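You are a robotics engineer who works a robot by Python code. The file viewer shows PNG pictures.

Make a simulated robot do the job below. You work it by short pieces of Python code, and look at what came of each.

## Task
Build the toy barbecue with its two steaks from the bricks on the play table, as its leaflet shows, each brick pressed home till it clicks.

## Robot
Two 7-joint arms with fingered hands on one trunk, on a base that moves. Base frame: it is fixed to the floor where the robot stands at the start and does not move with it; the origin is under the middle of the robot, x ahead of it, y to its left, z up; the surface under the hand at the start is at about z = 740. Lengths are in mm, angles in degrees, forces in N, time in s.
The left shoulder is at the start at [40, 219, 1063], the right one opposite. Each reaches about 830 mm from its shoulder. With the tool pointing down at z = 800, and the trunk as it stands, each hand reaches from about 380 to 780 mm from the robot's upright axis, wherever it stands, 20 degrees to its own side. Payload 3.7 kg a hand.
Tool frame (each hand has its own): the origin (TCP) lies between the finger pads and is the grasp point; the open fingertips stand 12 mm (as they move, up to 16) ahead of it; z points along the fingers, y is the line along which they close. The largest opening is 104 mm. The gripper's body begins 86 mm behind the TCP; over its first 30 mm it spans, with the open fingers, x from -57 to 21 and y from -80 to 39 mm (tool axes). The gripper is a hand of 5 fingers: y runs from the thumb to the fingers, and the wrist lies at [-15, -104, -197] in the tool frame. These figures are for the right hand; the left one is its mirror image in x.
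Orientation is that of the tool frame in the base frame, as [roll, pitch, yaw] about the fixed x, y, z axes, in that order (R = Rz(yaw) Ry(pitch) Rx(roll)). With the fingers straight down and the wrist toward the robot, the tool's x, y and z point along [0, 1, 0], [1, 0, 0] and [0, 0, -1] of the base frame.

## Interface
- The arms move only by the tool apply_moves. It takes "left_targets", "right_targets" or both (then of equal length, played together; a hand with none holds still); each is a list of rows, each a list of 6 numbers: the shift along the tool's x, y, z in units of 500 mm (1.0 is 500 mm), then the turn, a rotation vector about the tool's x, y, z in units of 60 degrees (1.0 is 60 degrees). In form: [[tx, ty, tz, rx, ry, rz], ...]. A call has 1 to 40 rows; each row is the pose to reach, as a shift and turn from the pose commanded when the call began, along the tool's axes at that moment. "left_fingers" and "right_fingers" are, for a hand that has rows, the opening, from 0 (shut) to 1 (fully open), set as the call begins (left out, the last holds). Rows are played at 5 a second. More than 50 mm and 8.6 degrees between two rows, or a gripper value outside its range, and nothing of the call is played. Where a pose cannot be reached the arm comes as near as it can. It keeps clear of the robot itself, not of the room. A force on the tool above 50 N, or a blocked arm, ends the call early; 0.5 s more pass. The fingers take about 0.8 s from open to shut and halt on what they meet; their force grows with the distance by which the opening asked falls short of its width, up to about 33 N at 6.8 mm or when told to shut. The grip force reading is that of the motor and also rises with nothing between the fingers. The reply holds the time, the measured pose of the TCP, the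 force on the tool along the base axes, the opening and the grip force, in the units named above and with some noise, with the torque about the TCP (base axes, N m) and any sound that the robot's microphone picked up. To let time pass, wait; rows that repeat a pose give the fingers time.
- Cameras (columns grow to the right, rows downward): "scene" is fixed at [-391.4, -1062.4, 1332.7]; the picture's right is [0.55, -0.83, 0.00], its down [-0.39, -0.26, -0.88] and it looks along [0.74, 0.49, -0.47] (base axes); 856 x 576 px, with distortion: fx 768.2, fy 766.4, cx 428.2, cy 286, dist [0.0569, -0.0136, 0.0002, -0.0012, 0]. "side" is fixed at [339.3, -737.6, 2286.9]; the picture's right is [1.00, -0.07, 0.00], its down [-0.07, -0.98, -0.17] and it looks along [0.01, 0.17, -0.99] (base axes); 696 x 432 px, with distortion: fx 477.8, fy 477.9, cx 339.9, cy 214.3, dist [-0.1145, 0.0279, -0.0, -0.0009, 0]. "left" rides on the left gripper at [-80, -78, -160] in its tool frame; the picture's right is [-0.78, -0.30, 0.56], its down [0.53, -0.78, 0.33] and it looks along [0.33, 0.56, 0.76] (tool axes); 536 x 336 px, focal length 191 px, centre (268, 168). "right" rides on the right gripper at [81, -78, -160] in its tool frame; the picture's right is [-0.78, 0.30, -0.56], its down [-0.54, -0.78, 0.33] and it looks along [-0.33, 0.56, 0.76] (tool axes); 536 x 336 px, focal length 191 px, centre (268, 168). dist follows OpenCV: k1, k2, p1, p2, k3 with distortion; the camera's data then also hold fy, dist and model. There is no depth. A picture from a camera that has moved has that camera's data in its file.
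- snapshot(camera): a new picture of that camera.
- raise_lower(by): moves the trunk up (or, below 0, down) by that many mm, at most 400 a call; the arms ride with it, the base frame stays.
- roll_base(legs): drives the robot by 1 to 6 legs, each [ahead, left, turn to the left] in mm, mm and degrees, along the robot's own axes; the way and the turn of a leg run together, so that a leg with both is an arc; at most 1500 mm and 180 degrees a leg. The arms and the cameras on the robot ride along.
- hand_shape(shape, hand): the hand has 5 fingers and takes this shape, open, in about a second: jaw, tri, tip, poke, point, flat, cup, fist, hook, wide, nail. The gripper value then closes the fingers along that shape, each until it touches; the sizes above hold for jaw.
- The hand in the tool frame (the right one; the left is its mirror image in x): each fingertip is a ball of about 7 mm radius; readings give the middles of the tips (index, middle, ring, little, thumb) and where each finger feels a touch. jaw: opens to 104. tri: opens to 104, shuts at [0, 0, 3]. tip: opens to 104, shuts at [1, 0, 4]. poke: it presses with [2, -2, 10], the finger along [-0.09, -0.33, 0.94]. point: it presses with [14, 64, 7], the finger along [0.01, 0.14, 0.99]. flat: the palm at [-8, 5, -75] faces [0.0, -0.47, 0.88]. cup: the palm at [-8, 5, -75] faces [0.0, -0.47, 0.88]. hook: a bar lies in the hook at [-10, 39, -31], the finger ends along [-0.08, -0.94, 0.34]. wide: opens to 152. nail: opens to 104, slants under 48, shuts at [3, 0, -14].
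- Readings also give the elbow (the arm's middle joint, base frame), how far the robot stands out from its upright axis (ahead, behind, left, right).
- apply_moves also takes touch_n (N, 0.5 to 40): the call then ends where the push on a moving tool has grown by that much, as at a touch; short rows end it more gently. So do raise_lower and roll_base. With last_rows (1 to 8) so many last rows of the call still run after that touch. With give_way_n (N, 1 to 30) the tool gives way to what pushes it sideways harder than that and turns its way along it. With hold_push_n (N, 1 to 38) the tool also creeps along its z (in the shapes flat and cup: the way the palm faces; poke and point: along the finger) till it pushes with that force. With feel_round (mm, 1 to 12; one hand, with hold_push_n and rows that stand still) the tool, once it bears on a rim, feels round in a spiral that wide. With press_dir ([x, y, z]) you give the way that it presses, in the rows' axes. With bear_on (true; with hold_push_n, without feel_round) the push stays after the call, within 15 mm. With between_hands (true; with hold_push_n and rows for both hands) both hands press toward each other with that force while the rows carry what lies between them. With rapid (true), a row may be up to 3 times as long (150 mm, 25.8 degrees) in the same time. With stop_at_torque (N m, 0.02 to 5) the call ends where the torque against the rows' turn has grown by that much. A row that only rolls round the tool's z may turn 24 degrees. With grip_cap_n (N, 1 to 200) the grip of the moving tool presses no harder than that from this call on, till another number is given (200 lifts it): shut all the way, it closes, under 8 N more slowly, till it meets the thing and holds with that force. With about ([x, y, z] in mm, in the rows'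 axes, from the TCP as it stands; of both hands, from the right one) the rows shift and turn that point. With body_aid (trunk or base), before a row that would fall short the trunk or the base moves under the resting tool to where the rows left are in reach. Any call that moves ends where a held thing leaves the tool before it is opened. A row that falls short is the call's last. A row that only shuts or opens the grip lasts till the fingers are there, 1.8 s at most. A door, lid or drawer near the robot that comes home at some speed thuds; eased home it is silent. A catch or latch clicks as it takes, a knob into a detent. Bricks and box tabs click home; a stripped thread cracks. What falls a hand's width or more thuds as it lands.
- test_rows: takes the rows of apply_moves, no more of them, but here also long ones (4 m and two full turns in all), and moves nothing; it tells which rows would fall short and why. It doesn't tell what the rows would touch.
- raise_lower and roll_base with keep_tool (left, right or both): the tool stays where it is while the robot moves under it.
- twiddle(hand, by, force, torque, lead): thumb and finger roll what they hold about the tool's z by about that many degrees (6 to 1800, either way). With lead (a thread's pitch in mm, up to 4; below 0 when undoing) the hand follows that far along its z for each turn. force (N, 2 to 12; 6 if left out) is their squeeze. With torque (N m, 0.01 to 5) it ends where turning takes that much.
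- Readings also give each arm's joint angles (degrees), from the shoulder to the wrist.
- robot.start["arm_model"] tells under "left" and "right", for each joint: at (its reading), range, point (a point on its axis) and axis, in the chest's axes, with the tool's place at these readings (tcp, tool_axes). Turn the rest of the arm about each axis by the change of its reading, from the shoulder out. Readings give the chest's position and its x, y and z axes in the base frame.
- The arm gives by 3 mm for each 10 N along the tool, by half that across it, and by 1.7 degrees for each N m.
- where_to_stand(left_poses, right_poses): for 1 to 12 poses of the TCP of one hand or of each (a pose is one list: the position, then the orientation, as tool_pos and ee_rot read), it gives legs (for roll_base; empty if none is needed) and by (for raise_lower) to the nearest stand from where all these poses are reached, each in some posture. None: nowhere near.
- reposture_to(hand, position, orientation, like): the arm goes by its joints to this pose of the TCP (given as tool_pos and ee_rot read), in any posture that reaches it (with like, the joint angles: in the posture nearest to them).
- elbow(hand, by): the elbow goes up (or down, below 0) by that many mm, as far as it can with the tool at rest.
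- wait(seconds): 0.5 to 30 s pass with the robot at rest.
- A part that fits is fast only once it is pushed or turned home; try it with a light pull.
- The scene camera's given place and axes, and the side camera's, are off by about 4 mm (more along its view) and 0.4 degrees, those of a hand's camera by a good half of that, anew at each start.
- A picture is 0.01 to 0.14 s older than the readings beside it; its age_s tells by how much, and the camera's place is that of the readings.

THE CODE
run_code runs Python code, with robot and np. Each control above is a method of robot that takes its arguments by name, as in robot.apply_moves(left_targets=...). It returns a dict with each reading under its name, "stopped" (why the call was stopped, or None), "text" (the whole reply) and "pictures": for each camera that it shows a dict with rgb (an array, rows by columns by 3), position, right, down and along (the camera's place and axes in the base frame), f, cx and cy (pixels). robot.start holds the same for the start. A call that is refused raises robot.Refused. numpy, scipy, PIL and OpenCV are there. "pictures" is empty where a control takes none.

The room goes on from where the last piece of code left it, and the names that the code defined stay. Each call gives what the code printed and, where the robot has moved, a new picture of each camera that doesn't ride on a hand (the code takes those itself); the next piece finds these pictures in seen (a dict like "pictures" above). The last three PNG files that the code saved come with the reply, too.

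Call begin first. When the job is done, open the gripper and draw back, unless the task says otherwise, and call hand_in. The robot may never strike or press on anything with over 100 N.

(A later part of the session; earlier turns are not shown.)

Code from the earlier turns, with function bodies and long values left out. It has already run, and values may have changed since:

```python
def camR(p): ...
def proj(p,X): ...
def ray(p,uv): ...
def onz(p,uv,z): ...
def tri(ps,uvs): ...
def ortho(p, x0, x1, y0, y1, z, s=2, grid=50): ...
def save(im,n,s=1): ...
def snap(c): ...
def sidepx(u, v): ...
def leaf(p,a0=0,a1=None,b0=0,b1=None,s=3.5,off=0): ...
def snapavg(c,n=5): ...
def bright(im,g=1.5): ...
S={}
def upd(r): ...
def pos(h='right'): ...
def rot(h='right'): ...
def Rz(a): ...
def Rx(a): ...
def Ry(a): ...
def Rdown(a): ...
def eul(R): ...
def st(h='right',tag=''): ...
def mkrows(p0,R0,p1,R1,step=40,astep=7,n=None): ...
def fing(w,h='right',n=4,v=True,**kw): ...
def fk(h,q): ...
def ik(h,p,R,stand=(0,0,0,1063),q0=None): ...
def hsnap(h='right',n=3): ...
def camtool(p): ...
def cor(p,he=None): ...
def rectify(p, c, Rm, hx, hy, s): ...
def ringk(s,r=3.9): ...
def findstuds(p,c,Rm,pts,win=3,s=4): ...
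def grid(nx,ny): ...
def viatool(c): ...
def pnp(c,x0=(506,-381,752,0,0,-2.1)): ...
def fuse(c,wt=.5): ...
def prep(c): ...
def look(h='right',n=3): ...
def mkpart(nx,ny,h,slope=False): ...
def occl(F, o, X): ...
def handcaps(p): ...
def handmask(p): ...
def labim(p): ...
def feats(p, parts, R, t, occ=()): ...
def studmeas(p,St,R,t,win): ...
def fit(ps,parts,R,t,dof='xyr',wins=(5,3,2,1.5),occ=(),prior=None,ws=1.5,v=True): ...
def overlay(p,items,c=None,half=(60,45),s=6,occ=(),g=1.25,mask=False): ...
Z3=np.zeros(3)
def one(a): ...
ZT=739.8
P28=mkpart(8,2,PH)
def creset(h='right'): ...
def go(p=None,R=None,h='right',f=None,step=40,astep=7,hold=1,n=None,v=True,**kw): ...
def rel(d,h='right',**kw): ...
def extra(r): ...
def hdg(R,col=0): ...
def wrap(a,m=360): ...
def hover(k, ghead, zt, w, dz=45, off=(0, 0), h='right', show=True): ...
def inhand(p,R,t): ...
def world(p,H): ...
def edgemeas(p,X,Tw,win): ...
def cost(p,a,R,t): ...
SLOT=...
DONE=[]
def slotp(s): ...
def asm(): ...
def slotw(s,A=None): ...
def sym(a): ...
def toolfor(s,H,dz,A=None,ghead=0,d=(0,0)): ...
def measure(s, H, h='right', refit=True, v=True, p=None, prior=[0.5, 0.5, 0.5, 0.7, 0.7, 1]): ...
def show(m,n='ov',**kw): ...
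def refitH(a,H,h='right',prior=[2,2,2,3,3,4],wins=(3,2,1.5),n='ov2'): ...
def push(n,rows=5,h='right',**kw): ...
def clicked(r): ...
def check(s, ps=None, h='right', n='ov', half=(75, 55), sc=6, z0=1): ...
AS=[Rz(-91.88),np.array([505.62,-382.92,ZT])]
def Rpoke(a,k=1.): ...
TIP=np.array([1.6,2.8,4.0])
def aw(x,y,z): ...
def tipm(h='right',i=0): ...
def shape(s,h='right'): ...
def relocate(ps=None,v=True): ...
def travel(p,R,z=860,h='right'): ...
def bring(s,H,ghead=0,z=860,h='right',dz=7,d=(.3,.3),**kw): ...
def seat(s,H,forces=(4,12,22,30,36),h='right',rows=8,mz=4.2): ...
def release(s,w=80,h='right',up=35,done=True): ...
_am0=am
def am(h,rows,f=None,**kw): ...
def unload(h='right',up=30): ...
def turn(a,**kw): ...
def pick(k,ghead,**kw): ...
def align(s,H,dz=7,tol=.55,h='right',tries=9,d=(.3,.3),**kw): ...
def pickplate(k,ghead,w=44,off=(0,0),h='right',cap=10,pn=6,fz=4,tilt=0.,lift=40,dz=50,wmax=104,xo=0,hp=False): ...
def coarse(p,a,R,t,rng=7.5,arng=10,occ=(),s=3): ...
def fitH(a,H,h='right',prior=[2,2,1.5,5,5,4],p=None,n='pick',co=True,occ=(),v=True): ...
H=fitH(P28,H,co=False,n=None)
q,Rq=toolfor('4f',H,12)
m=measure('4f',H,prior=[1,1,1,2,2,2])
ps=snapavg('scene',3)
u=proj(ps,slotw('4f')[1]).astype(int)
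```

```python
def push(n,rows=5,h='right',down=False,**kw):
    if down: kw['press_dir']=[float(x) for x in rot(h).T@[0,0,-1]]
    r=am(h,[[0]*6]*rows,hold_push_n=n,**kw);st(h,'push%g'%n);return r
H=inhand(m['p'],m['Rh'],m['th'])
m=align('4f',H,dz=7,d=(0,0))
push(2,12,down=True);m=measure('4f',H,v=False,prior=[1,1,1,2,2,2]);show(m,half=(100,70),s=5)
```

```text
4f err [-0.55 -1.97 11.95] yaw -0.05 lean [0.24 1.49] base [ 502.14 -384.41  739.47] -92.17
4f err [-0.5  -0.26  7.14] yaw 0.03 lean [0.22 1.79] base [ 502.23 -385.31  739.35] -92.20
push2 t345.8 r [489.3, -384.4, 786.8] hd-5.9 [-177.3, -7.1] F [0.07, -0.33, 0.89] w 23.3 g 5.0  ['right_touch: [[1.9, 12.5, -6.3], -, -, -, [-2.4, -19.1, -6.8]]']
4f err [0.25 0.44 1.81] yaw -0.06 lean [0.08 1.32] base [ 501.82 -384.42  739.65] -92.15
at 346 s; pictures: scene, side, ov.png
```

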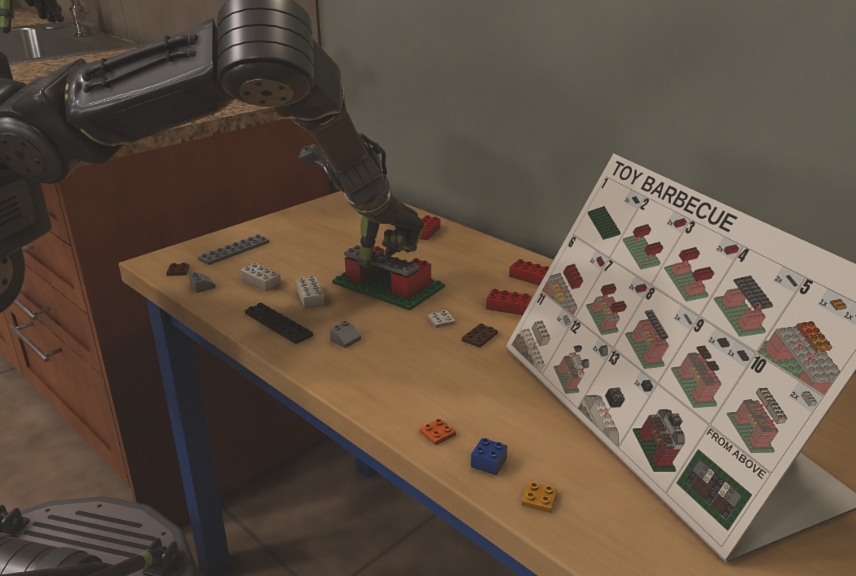

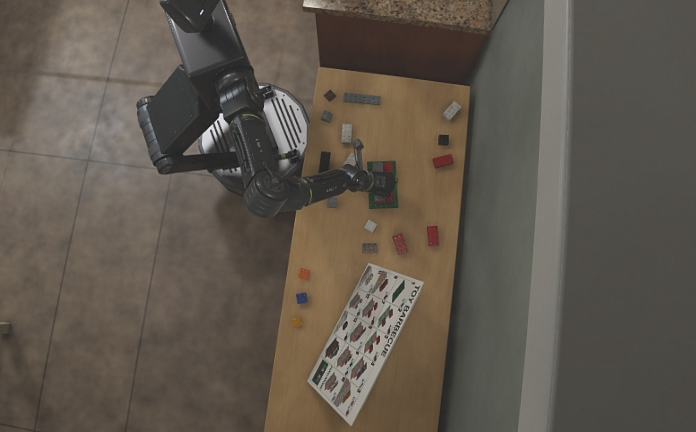

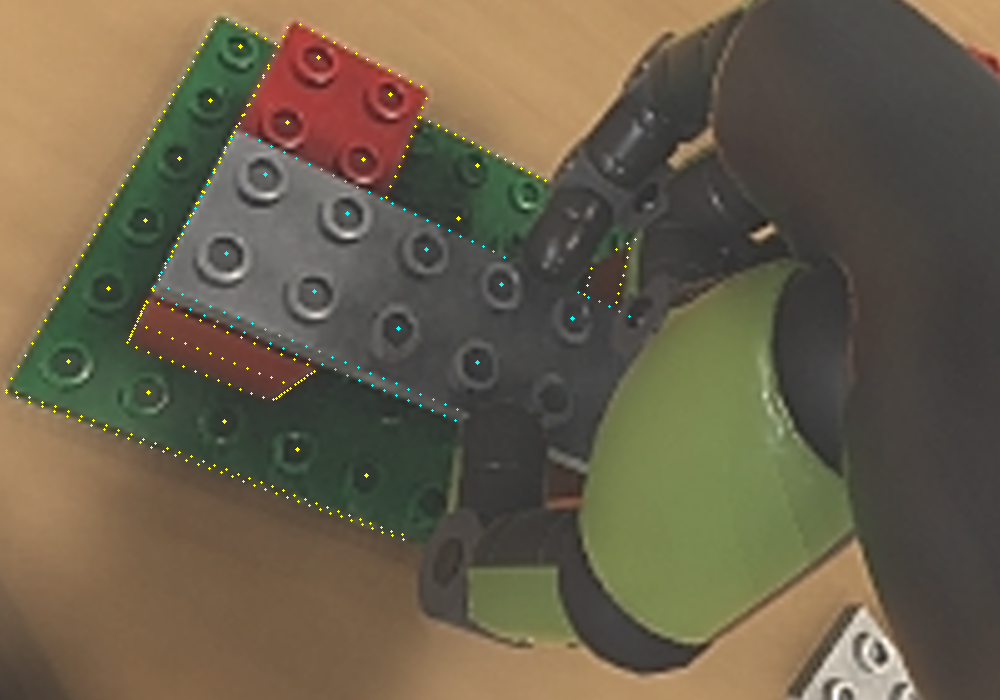

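```python
def poke(s,pts=((0,0),),k=.7,hd=None,forces=(8,16,24,32),h='right',ztop=None,up=25,first=True,rows=8):
    a,x,y,z,r=SLOT[s];top=z+a['h'] if ztop is None else ztop;hd=hdg(AS[0],1) if hd is None else hd;Rp=Rpoke(hd,k);ok=False
    for dx,dy in pts:
        q=lambda dz:aw(x+dx,y+dy,top+7+dz)-Rp@TIP
        go(q(up),Rp,h,hold=2,v=False)
        if first: relocate([look(h)],v=False);first=False
        go(q(9),Rp,h,hold=2,step=6,v=False,touch_n=3)
        for i in range(3):
            p=look(h);A=fit(p,asm()+([slotp(s)] if s not in DONE else []),*AS,'xyzr',wins=(2,1.5),v=False)
            e=A[0].T@(p['tp']+p['tR']@TIP-A[1])-[x+dx,y+dy,0];e[2]=0
            if np.abs(e).max()<.9: break
            rel(-A[0]@e*.6,h,hold=2,v=False)
        push(3,8,h,down=True);print('  tip',tipm(h)-[x,y,top+7])
        for n in forces:
            r=push(n,rows,h,down=True);print('  tip',tipm(h)-[x,y,top+7])
            if clicked(r): ok=True;break
        unload(h,up)
        if ok: break
    return ok
def unload(h='right',up=30):
    pd=[float(x) for x in rot(h).T@[0,0,-1]]
    for i in range(3):
        if S[h+'_ft_force'][2]<4.5: break
        r=am(h,[[0]*6]*8,hold_push_n=1.5,press_dir=pd)
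        if 'heard' in r: print('heard',r['heard'])
    creset(h);_am0(h,mkrows(Z3,rot(h),[0,0,up],rot(h),step=6));creset(h)
release('4f',w=46,done=False,up=40)
shape('poke')
ok=poke('4f',[(0,0),(-48,0),(48,0)]);print(ok)
check('4f',[look()],half=(100,70),sc=5)
```

```text
check 4f err [0.25 2.88 0.84] yaw -0.86 lean [ -6.93 -11.08] base [ 505.62 -387.73  735.48] -90.64
push3 t358.4 r [485.3, -390.1, 800.2] hd-1.0 [166.6, -3.6] F [-0.06, -0.07, 0.15] w 0.0 g 0.1  
  tip [-0.59 -3.79 -0.16]
push8 t360.5 r [485.2, -388.4, 774.1] hd-1.0 [166.6, -3.6] F [0.08, -0.25, -0.21] w 0.0 g 0.0  
  tip [ -2.29  -3.92 -26.26]
push16 t362.4 r [486.5, -389.6, 770.8] hd-0.9 [165.3, -3.3] F [-1.66, -0.51, 13.62] w 0.0 g 0.0  ['right_touch: [-, [-9.7, 24.3, -22.8], -, -, -]']
  tip [ -1.1   -2.55 -29.54]
push24 t364.5 r [486.9, -388.8, 771.5] hd-0.9 [164.9, -3.2] F [-3.23, -0.56, 22.7] w 0.0 g 0.1  ['right_touch: [-, [-10.2, 23.3, -23.2], -, -, -]']
  tip [ -1.9   -2.15 -28.83]
push32 t366.4 r [485.8, -388.6, 771.0] hd-0.9 [164.3, -2.9] F [-4.4, -2.22, 31.15] w 0.0 g 0.0  ['right_touch: [-, [-10.1, 24.4, -22.8], -, -, -]']
  tip [ -2.07  -3.22 -29.33]
push3 t373.9 r [487.6, -340.9, 801.1] hd-1.0 [166.6, -3.7] F [0.03, 0.03, 0.0] w 0.0 g 0.1  
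  tip [-49.83  -2.27   0.74]
push8 t376.0 r [487.7, -341.1, 797.8] hd-0.7 [166.3, -3.7] F [-0.05, -0.55, 6.56] w 0.0 g 0.0  ['right_touch: [[-0.2, 2.5, 10.2], -, -, -, -]']
  tip [-49.51  -3.23  -2.4 ]
push16 t377.8 r [487.4, -340.9, 798.2] hd-0.8 [165.8, -3.6] F [-1.38, -1.66, 14.85] w 0.0 g 0.1  ['right_touch: [[-0.8, 3.3, 9.8], -, -, -, -]']
  tip [-49.7   -3.51  -2.  ]
push24 t379.6 r [487.2, -340.8, 798.1] hd-0.8 [165.5, -3.6] F [-1.78, -2.38, 23.05] w 0.0 g 0.1  ['right_touch: [[-0.7, 4.1, 10.0], -, -, -, -]']
  tip [-49.58  -1.92  -3.  ]
push32 t381.7 r [487.7, -340.8, 797.4] hd-0.8 [165.2, -3.3] F [-2.66, -3.56, 30.73] w 0.0 g 0.0  ['right_touch: [[-0.4, 2.7, 8.8], -, -, -, -]']
  tip [-49.62  -3.35  -3.38]
push3 t389.6 r [486.4, -439.9, 797.4] hd-1.2 [166.4, -3.5] F [0.06, -0.29, -0.16] w 0.0 g 0.0  
  tip [48.5  -2.4  -2.94]
push8 t391.5 r [485.9, -438.2, 797.5] hd-1.2 [166.1, -3.6] F [-0.37, 0.46, 7.26] w 0.0 g 0.0  ['right_touch: [[-1.7, 2.1, 11.0], -, -, -, -]']
  tip [48.27 -2.91 -3.33]
push16 t393.6 r [485.6, -438.1, 797.7] hd-1.3 [165.6, -3.5] F [-1.51, 0.42, 14.79] w 0.0 g 0.0  ['right_touch: [[-2.5, 4.1, 10.1], -, -, -, -]']
  tip [48.02 -3.13 -2.48]
push24 t395.7 r [485.4, -438.1, 797.2] hd-1.3 [165.3, -3.5] F [-2.0, -0.37, 22.59] w 0.0 g 0.1  ['right_touch: [[-1.6, 3.0, 10.1], -, -, -, -]']
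  tip [48.03 -3.32 -2.98]
push32 t397.7 r [486.3, -436.9, 797.0] hd-1.3 [165.0, -3.3] F [-4.78, -1.28, 31.17] w 0.0 g 0.1  ['right_touch: [[-3.2, 4.9, 9.5], -, -, -, -]']
  tip [46.82 -2.43 -3.18]
False
check 4f err [-0.56 -2.96  5.29] yaw -6.27 lean [-10.16  -4.97] base [ 505.54 -389.84  739.83] -88.02
at 401 s; pictures: scene, side, chk.png, ov.png
```

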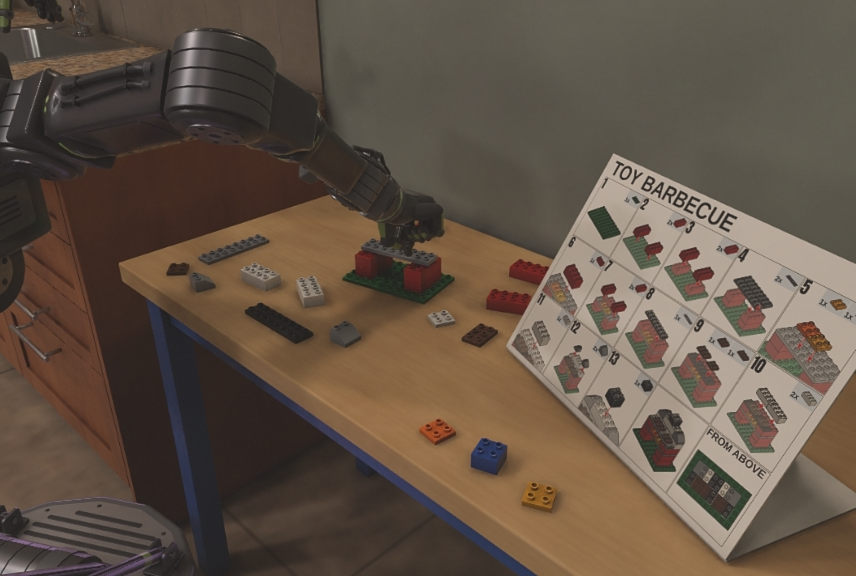

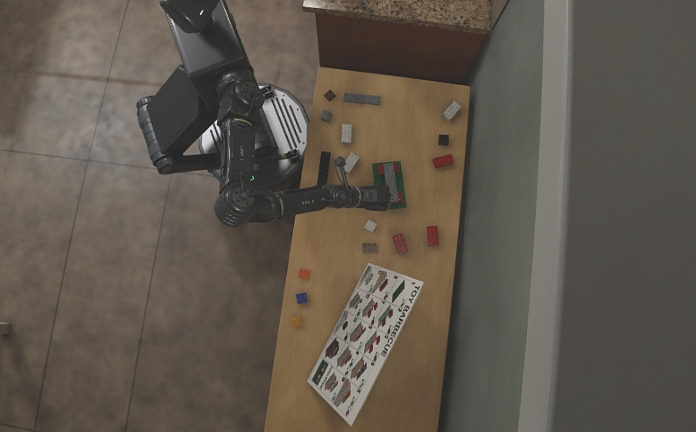

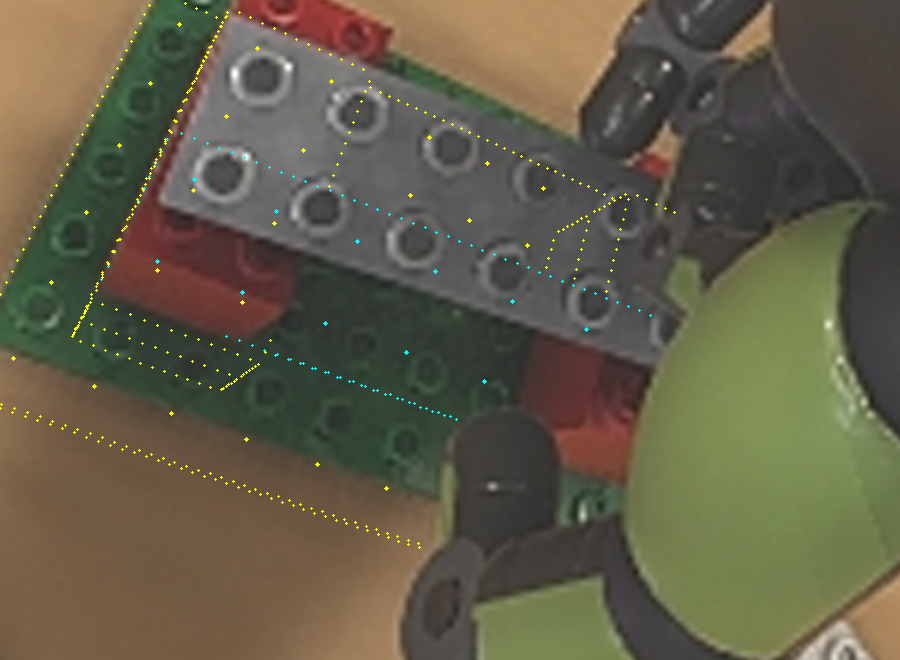

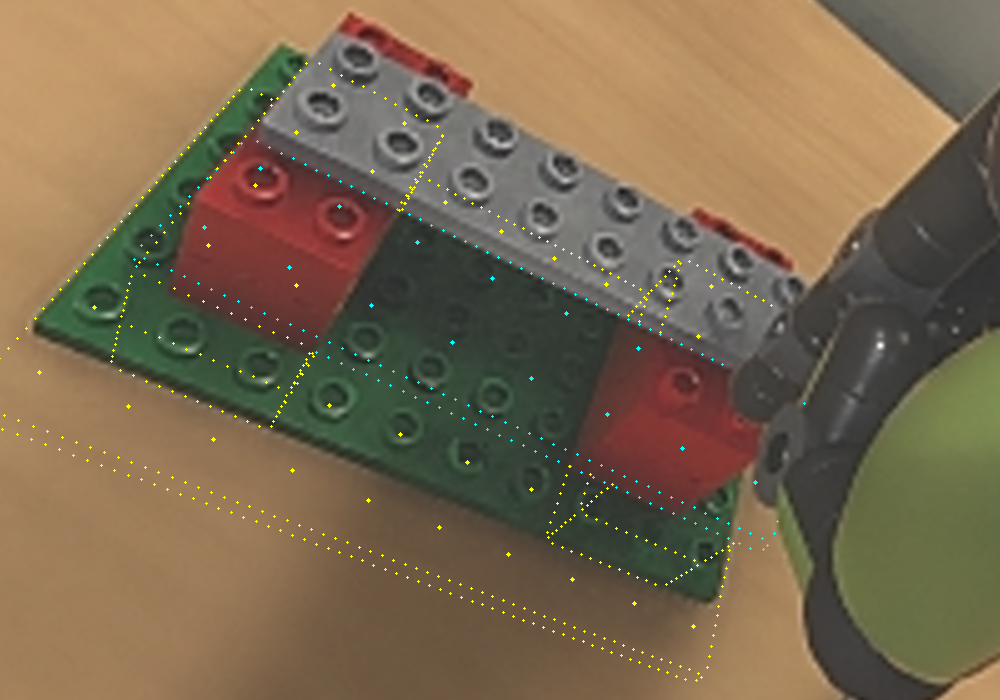

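```python
HEARD=[]
_upd0=upd
def upd(r):
    _upd0(r)
    for l in r['text'].split('\n'):
        if l.startswith('heard'): HEARD.append((r['time'],l));print('   >>',r['time'],l)
    return r
go((540,-450,860),Rdown(0),hold=2,v=False);p1=look()
go((490,-440,860),Rdown(-15),hold=2,v=False);p2=look()
save(np.hstack([ortho(p1,440,620,-490,-290,751,4,20),ortho(p1,440,620,-490,-290,800,4,20)]),'o1')
ps=snapavg('scene',4);u=proj(ps,[520,-385,770]).astype(int);save(bright(ps['rgb'][u[1]-50:u[1]+45,u[0]-70:u[0]+70]),'sc',7)
```

```text
at 404 s; pictures: scene, side, o1.png, sc.png
```

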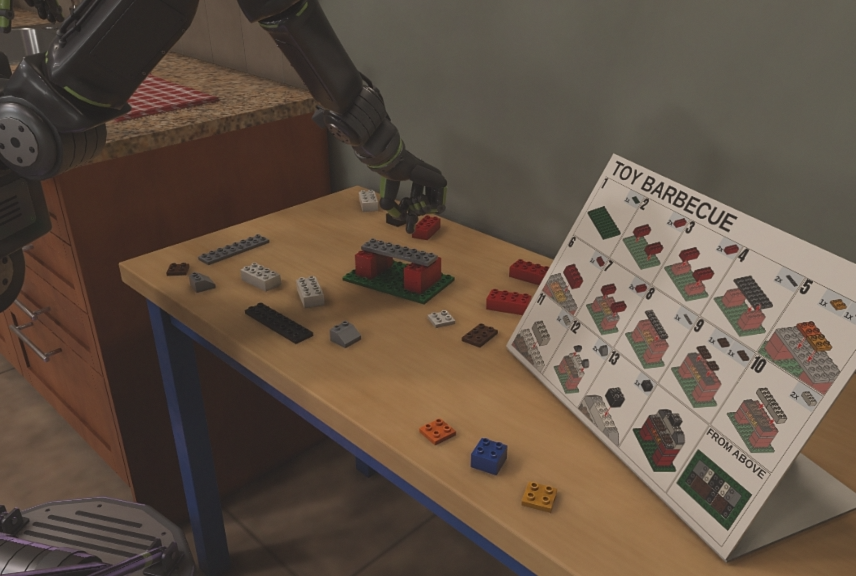

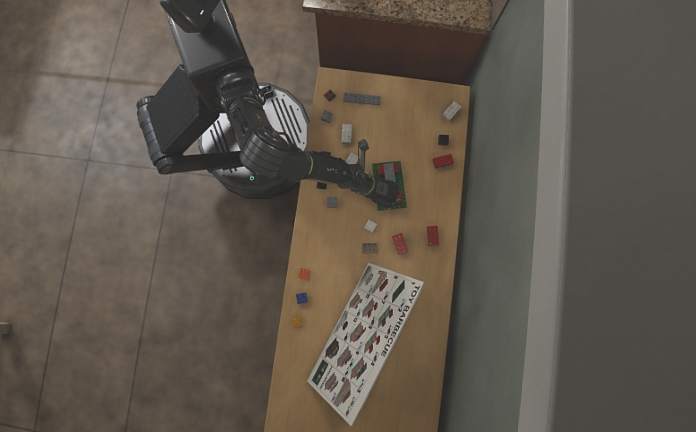

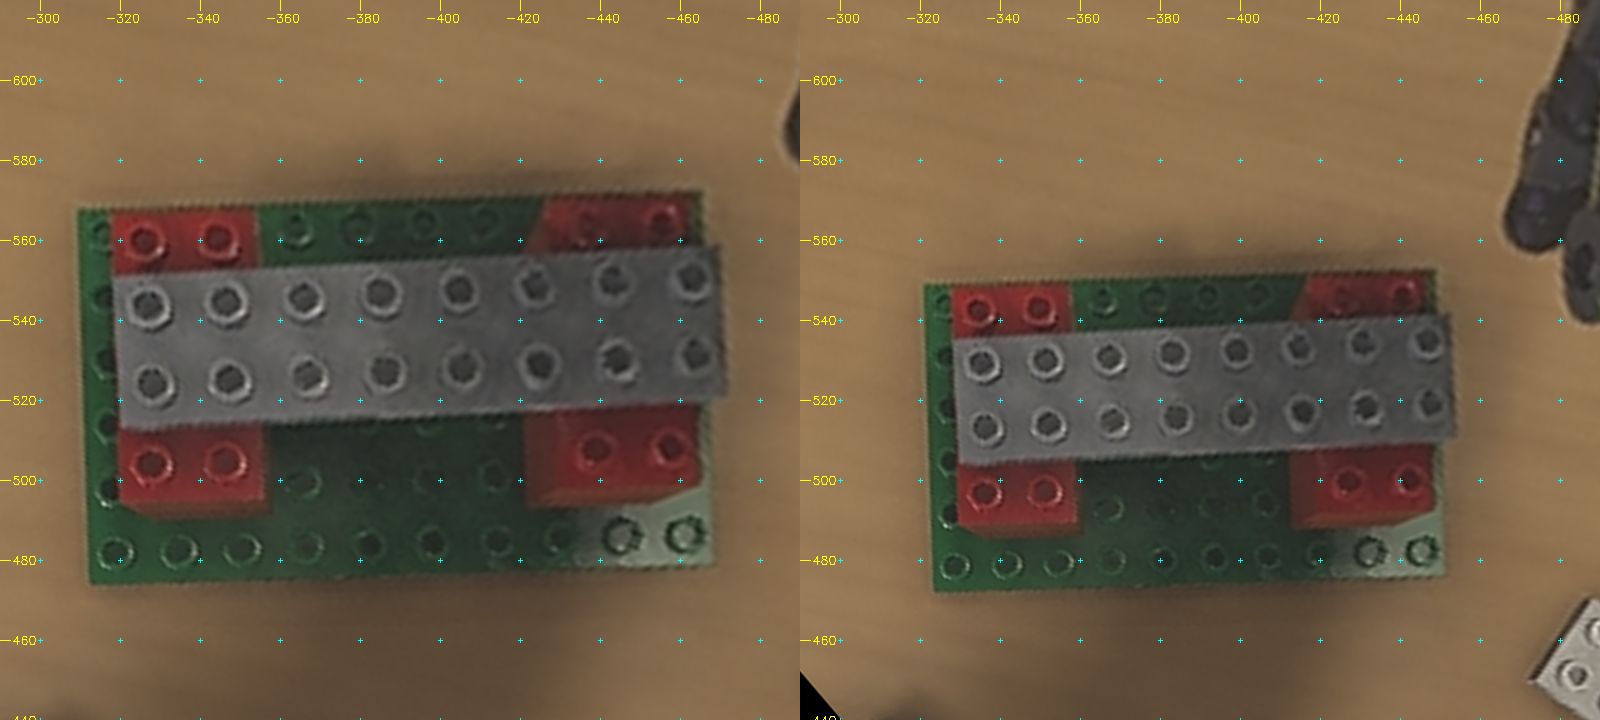

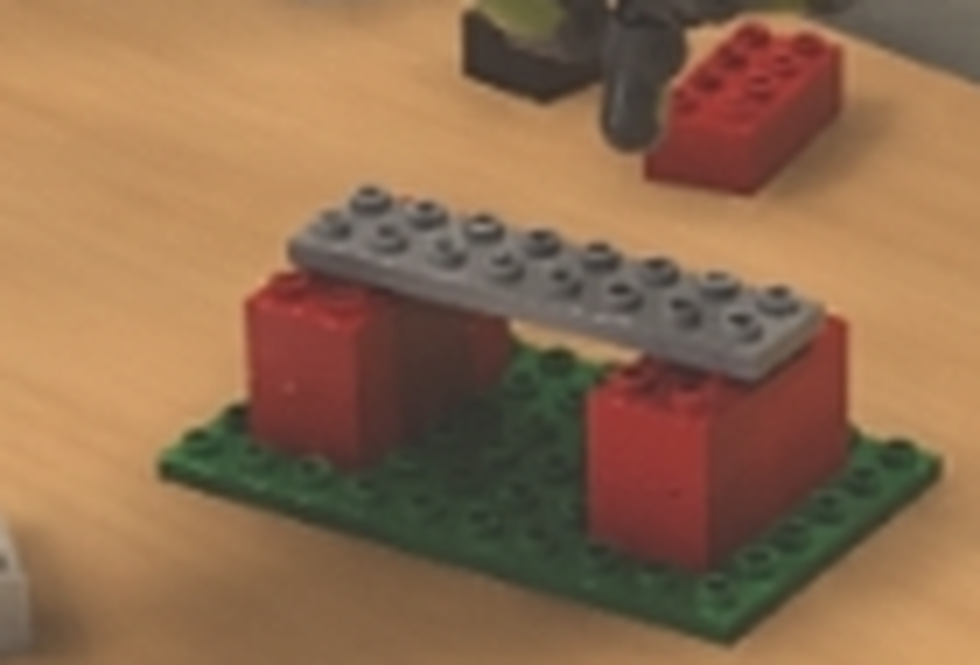

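```python
Rk,tk=fit([p1,p2],one(P28),Rz(-87.5),[523,-390,789.2],'xyzabr',wins=(4,3,2,1.5),prior=[5,5,5,3,3,5],ws=2.5)
A=fit([p1,p2],asm(),Rz(-88.3),[522,-389,ZT],'xyzr',wins=(4,3,2,1.5),occ=[(P28,Rk,tk)])
AS[0]=A[0];AS[1]=np.r_[A[1][:2],ZT]
print(A[0].T@(tk-A[1]),hdg(Rk)-hdg(A[0]))
save(np.hstack([overlay(p,[(one(P28),Rk,tk),(asm(),*A)],half=(110,75),s=3) for p in(p1,p2)]),'ov')
```

```text
fit [ 524.59 -391.75  787.88] ang [  1.59  -0.31 -87.11] n 362 studs 32 med 0.29 p80 0.72
fit [ 524.18 -389.43  739.62] ang [  0.     0.   -88.11] n 1038 studs 57 med 0.21 p80 0.69
[ 2.32  0.33 48.26] 1.0056115372298535
at 404 s; pictures: ov.png
```

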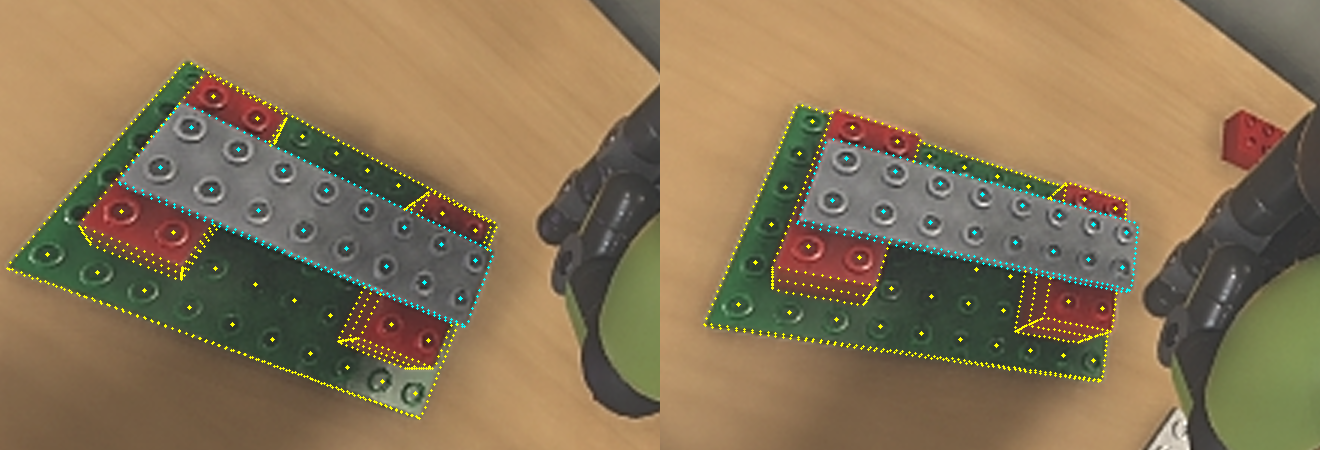

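```python
shape('tri')
def regrip(a,R,t,zb,ghead=0,w=46,h='right',off=(0,0),cap=20,lift=15,fz=4,wmax=104,dof='xyr',xo=0):
    g=ghead+wrap(hdg(R)-ghead,90);Rg=Rdown(g);tg=t+R@np.r_[off,0]+[0,0,zb+fz]+Rg@[xo,0,0];oc=[(b,AS[0]@R_,AS[0]@t_+AS[1]) for b,R_,t_ in asm()]
    go(tg+[0,0,30],Rg,h,f=w/wmax,hold=3,v=False)
    r=go(tg,Rg,h,step=6,touch_n=2,v=False)
    if r['stopped']: raise Exception('touched')
    for i in range(5):
        p=look(h);R,t2=fit(p,one(a),R,t,'xyzr',wins=(3,2,1.5),v=False,prior=[3,3,.5,1,1,3],occ=oc)
        e=t2+R@np.r_[off,0]+[0,0,zb+fz]+Rg@[xo,0,0]-p['tp'];et=Rg.T@e;print('grip err',et)
        if (abs(et[0])<.8 and abs(et[1])<.9 and abs(et[2])<.7) or i==4: break
        rel(e*.5,h,hold=2,v=False)
    fing(0,h,n=7,grip_cap_n=cap);H=inhand(p,R,t2);H=fitH(a,H,h,co=False,n=None,v=False)
    r=rel((0,0,lift),h,step=4,hold=2)
    return fitH(a,H,h,co=False)
H=regrip(P28,Rk,tk,3.0)
```

```text
grip err [-2.04  0.14  0.06]
grip err [-0.94  0.12 -0.21]
grip err [ 0.33  0.08 -0.91]
grip err [ 0.47  0.83 -0.43]
 t412.8 r [524.5, -392.5, 793.1] hd2.7 [-180.0, 0.1] F [0.05, -0.33, 0.01] w 22.9 g 19.8  ['right_touch: [[8.8, 13.3, 4.0], [-8.9, 14.3, 4.5], -, -, [0.7, -18.1, 3.0]]']
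H [-0.04 -1.56  5.83] lean [ 1.24 -0.1 ] yaw 178.3
 t414.1 r [525.5, -392.4, 808.7] hd2.7 [-180.0, 0.1] F [0.05, 0.09, -0.33] w 22.9 g 19.7  ['right_touch: [[8.9, 13.3, 3.7], [-9.3, 14.0, 3.0], -, -, [0.7, -17.7, 2.6]]']
fit [ 524.28 -393.2   802.66] ang [  0.09   3.48 -85.96] n 86 studs 9 med 0.13 p80 0.82
H [-1.04 -1.02  6.3 ] lean [-3.53 -0.08] yaw 178.7
at 414 s; pictures: scene, side, pick.png
```

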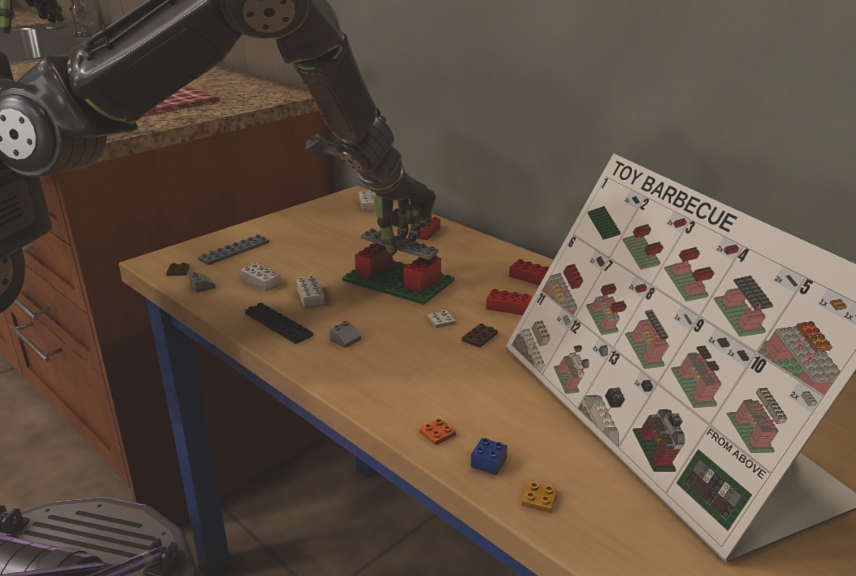

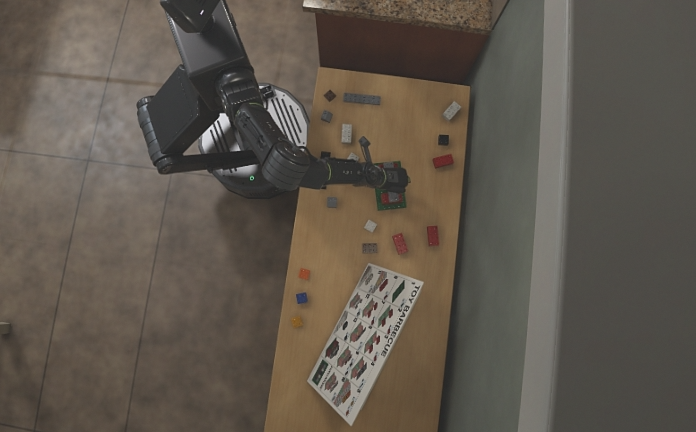

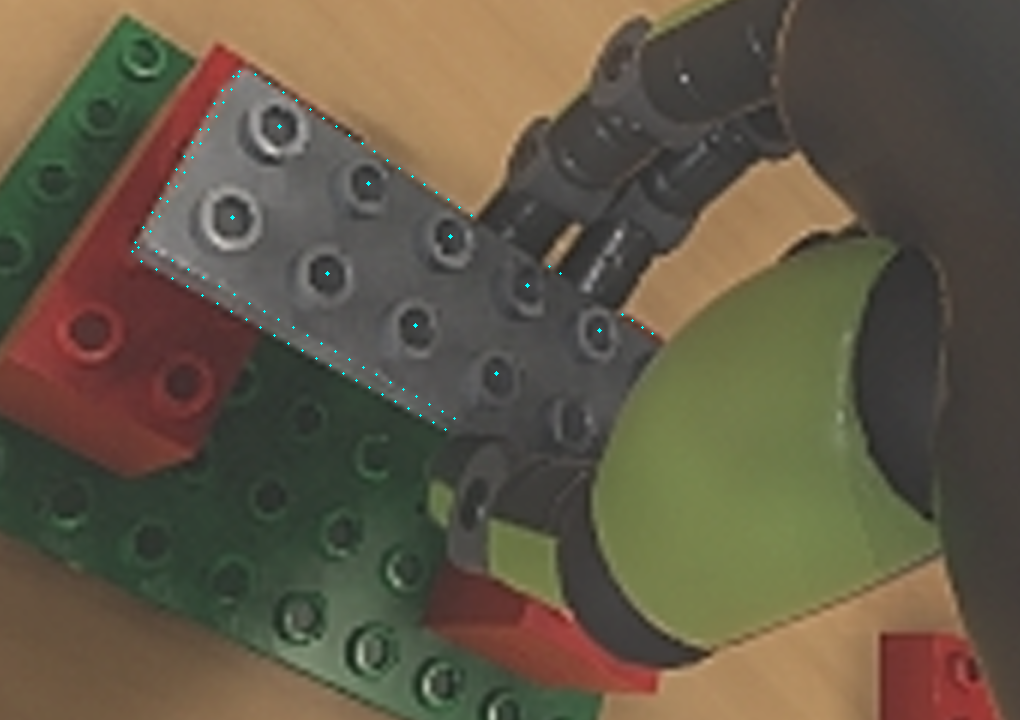

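```python
def flat(H):
    a=hdg(H[0]);return (Rz(a)@np.diag([1,-1,-1.]),H[1])
q,Rq=toolfor('4f',flat(H),14);go(q,Rq,step=6,hold=2)
p=look()
for Hs in (H,flat(H)):
    H2=fitH(P28,Hs,p=p,co=False,n=None)
R,t=world(p,flat(H));R,t=fit(p,one(P28),R,t,'xyzabr',wins=(2.5,2,1.5,1.5),prior=[2,2,1.5,5,5,4],ws=10);print(inhand(p,R,t))
H=inhand(p,R,t);m=measure('4f',H,p=p);show(m,half=(100,70),s=5)
ps=snapavg('scene',3);u=proj(ps,slotw('4f')[1]).astype(int);save(bright(ps['rgb'][u[1]-50:u[1]+50,u[0]-70:u[0]+70]),'sc',7)
```

```text
t415.6 r [511.1, -387.2, 804.9] hd0.8 [179.8, -0.1] F [-0.25, 0.2, -0.37] w 23.1 g 20.3  ['right_touch: [[8.6, 13.9, 1.4], [-8.9, 13.5, 3.1], -, -, [1.2, -18.5, 3.3]]']
fit [ 509.65 -389.23  804.21] ang [ 10.72   0.5  -90.02] n 94 studs 5 med 0.50 p80 0.98
H [-1.29 -1.14  1.56] lean [ -0.27 -10.54] yaw -179.2
fit [ 509.6  -389.24  804.37] ang [ 10.89   0.28 -90.1 ] n 94 studs 5 med 0.47 p80 1.02
H [-1.3  -1.18  1.4 ] lean [ -0.03 -10.72] yaw -179.1
fit [ 509.77 -389.18  803.97] ang [ 10.48   1.01 -89.78] n 93 studs 5 med 0.52 p80 1.02
(array([[-1.  , -0.01, -0.01],
       [-0.01,  0.98, -0.18],
       [ 0.02, -0.18, -0.98]]), array([-1.25, -1.02,  1.81]))
fit [ 524.15 -389.21  740.79] ang [  0.     0.   -88.39] n 420 studs 13 med 0.18 p80 0.89
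fit [ 511.88 -388.45  796.62] ang [ 20.76   7.39 -89.46] n 97 studs 1 med 0.11 p80 0.51
4f err [-1.1   3.76 11.03] yaw -1.07 lean [  6.51 -20.44] base [ 524.15 -389.21  740.79] -88.39
at 416 s; pictures: scene, side, ov.png, sc.png
```

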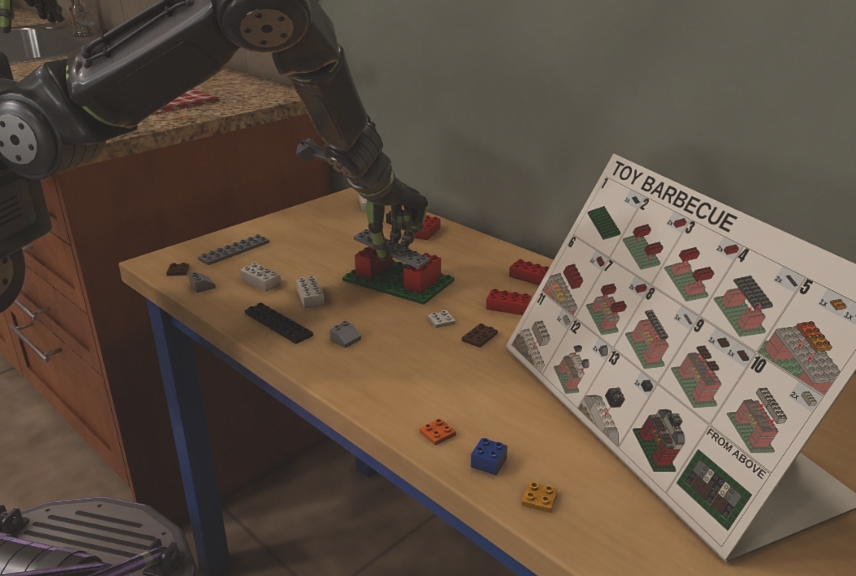

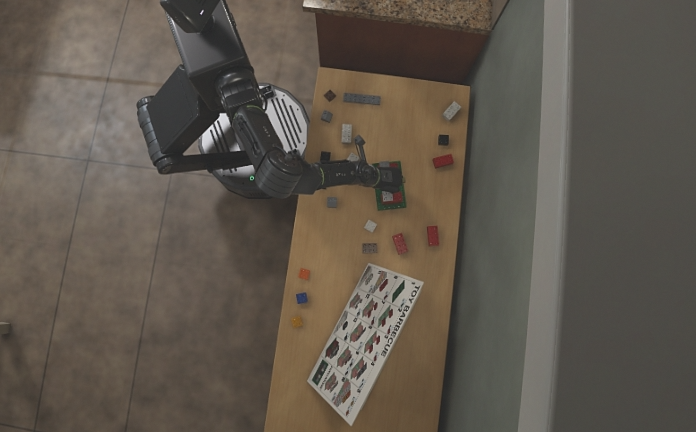

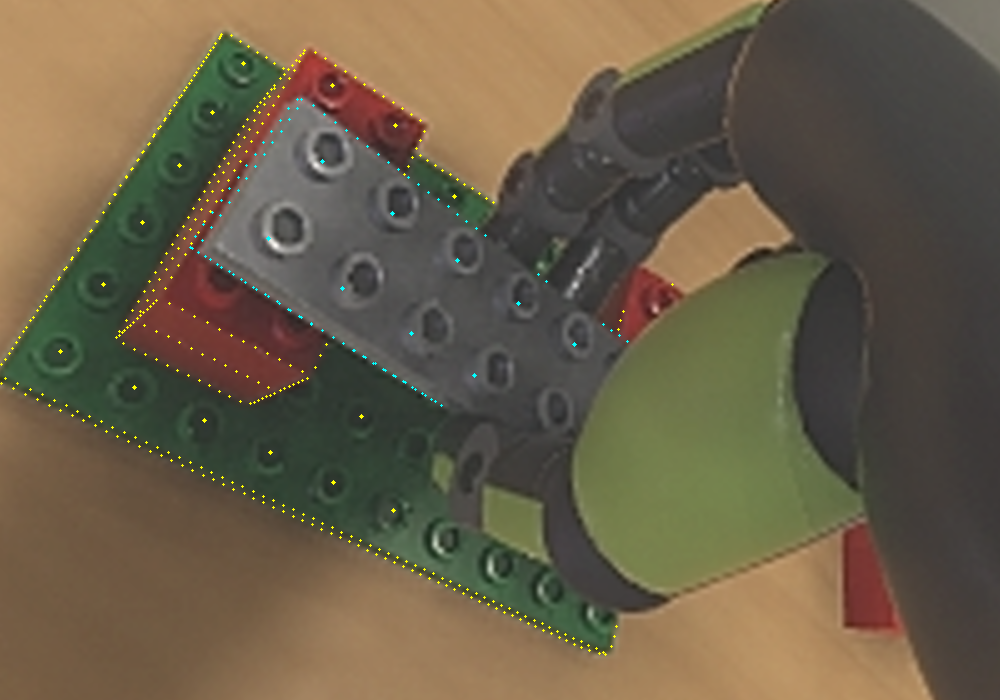

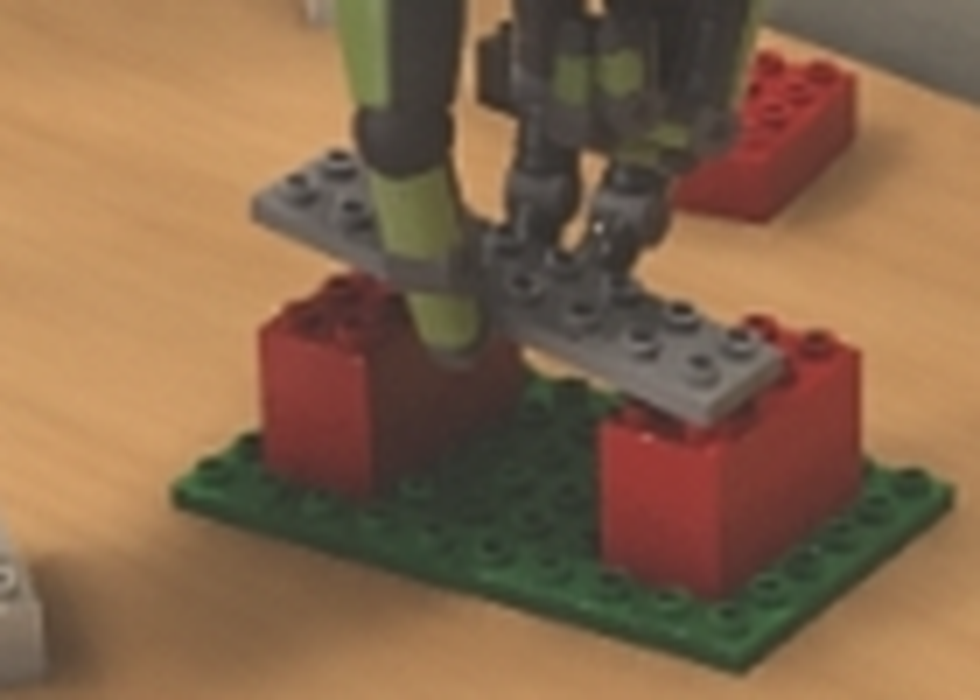

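```python
fing(0,n=3,grip_cap_n=7)
def score(p,a,R,t,occ=()):
    E,Tn,St=feats(p,one(a),R,t,occ)
    if len(E)<3: return -1
    u,n,w=edgemeas(p,E@R.T+t,Tn@R.T,1.5);e=((proj(p,E@R.T+t)-u)*n).sum(1)
    sm=studmeas(p,St,R,t,2.5) if len(St) else [];s=sum(min(x[2]/.12,1)*np.exp(-np.sum((proj(p,x[0]@R.T+t)-x[1])**2)/.5) for x in sm)
    return (w*np.exp(-e*e/.3)).mean()+s/max(len(St),1)
def fitH2(a,H,h='right',p=None,tx=(0,),ty=(0,),n='pick',occ=(),prior=[2,2,2,6,6,4],rng=6):
    p=p or look(h);best=None
    for ax in tx:
        for ay in ty:
            R,t=world(p,(Rx(ax)@Ry(ay)@H[0],H[1]));R,t=coarse(p,a,R,t,rng=rng,arng=7,occ=occ)
            R,t=fit(p,one(a),R,t,'xyzabr',wins=(2.5,2,1.5,1.5),prior=prior,ws=2.5,occ=occ,v=False);s=score(p,a,R,t,occ)
            if best is None or s>best[0]: best=(s,R,t)
    s,R,t=best;H=inhand(p,R,t);print('H',H[1],'lean',np.degrees(np.arcsin(H[0][:2,2])),'yaw %.1f'%hdg(H[0]),'score %.2f'%s)
    if n: save(overlay(p,[(one(a),R,t)],half=(85,60),s=6,occ=occ),n)
    return H
H=fitH2(P28,(Rz(179)@np.diag([1,-1,-1.]),np.array([-1,-1,5.5])),ty=(-15,-10,-5,5,10,15));print(S['right_fingertips'])
```

```text
t416.6 r [511.0, -387.4, 804.9] hd0.8 [179.8, -0.1] F [0.04, 0.11, 0.18] w 23.5 g 8.1  ['right_touch: [[8.4, 13.8, 0.9], [-8.8, 13.7, 3.7], -, -, [0.9, -18.2, 4.0]]']
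H [-0.72 -1.27  5.51] lean [-10.29  -3.57] yaw -179.6 score 1.43
[[9.6, 16.6, 4.0], [-9.1, 19.3, 3.4], [-25.4, -4.2, -66.5], [-36.8, -6.1, -70.4], [0.2, -22.9, 2.4]]
at 417 s; pictures: scene, side, pick.png
```

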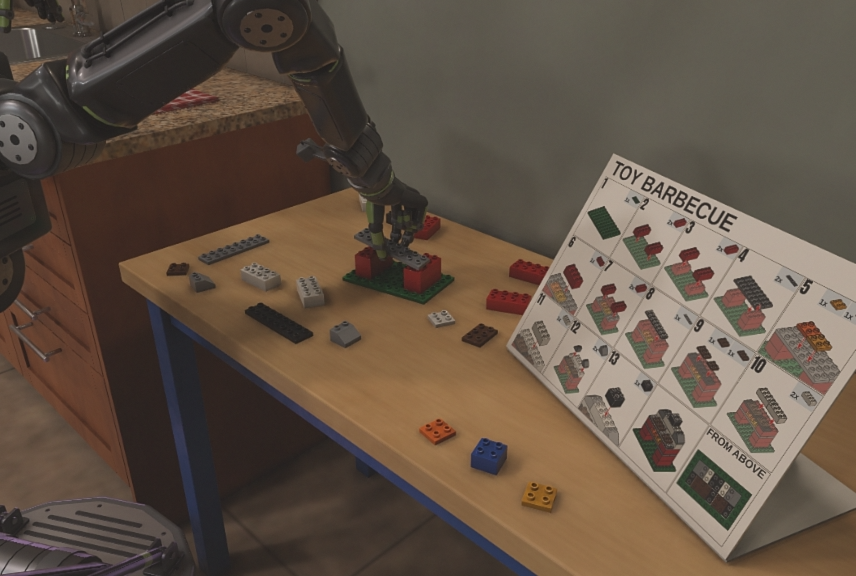

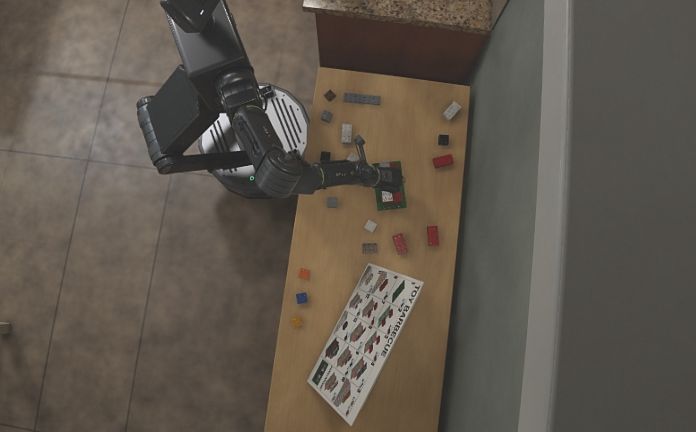

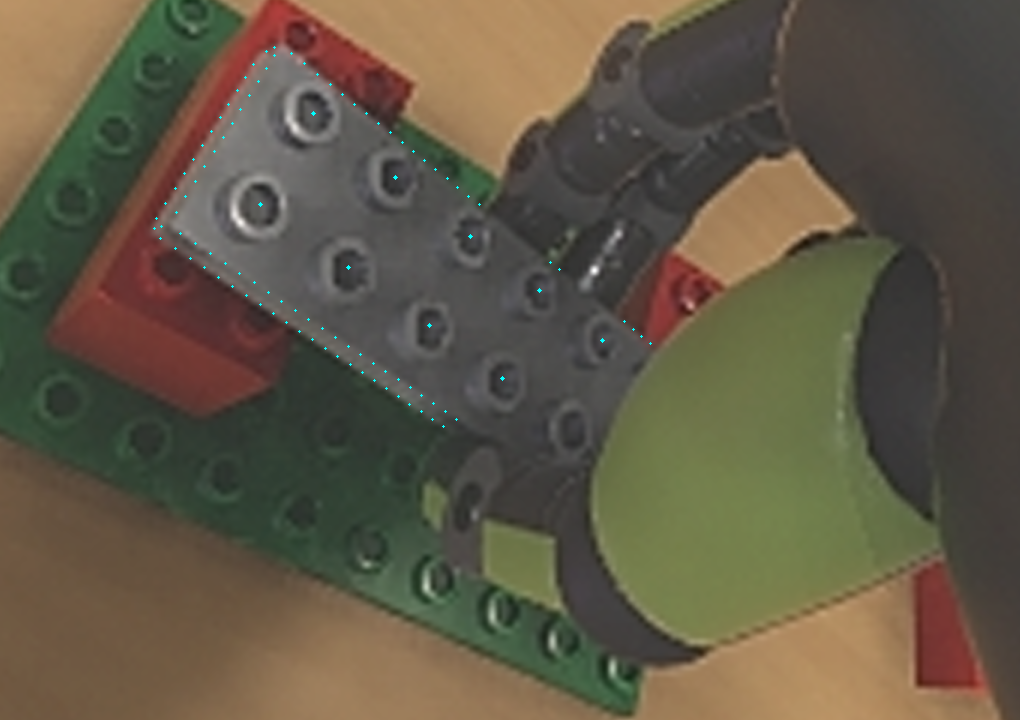

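```python
rel((0,0,8),step=3,hold=2);H=fitH2(P28,H,ty=(-3,0,3),n=None)
q,Rq=toolfor('4f',H,16);go(q,Rq,step=4,astep=2,hold=2)
H=fitH2(P28,H,ty=(-3,0,3),n=None)
upd(robot.wait(seconds=2));H=fitH2(P28,H,n=None)
m=measure('4f',H);show(m,half=(100,70),s=5)
```

```text
t417.7 r [509.9, -389.5, 815.7] hd0.8 [179.8, -0.1] F [-0.57, -0.24, -0.58] w 24.8 g 6.9  ['right_touch: [[8.4, 13.8, 0.0], [-8.5, 14.7, 4.0], -, -, [0.4, -17.8, 3.3]]']
H [-0.64 -0.91  5.63] lean [-15.04  -3.57] yaw 180.0 score 1.39
 t419.8 r [508.7, -385.6, 804.7] hd2.0 [-176.2, 14.8] F [-0.24, 0.27, -0.11] w 24.5 g 7.0  ['right_touch: [[7.8, 13.2, 0.1], [-8.7, 14.2, 3.6], -, -, [-0.4, -17.9, 3.1]]']
H [-1.29 -1.24  5.51] lean [-15.16  -3.38] yaw 179.0 score 1.40
H [-1.01 -0.9   5.11] lean [-17.02  -3.71] yaw -179.4 score 1.39
fit [ 523.2  -389.04  739.21] ang [  0.     0.   -88.42] n 390 studs 16 med 0.21 p80 0.78
fit [ 508.03 -388.14  800.2 ] ang [  0.17   2.55 -88.72] n 88 studs 9 med 0.08 p80 0.24
4f err [-1.33  0.86 16.19] yaw -0.30 lean [ 2.54 -0.19] base [ 523.2  -389.04  739.21] -88.42
at 422 s; pictures: scene, side, ov.png
```

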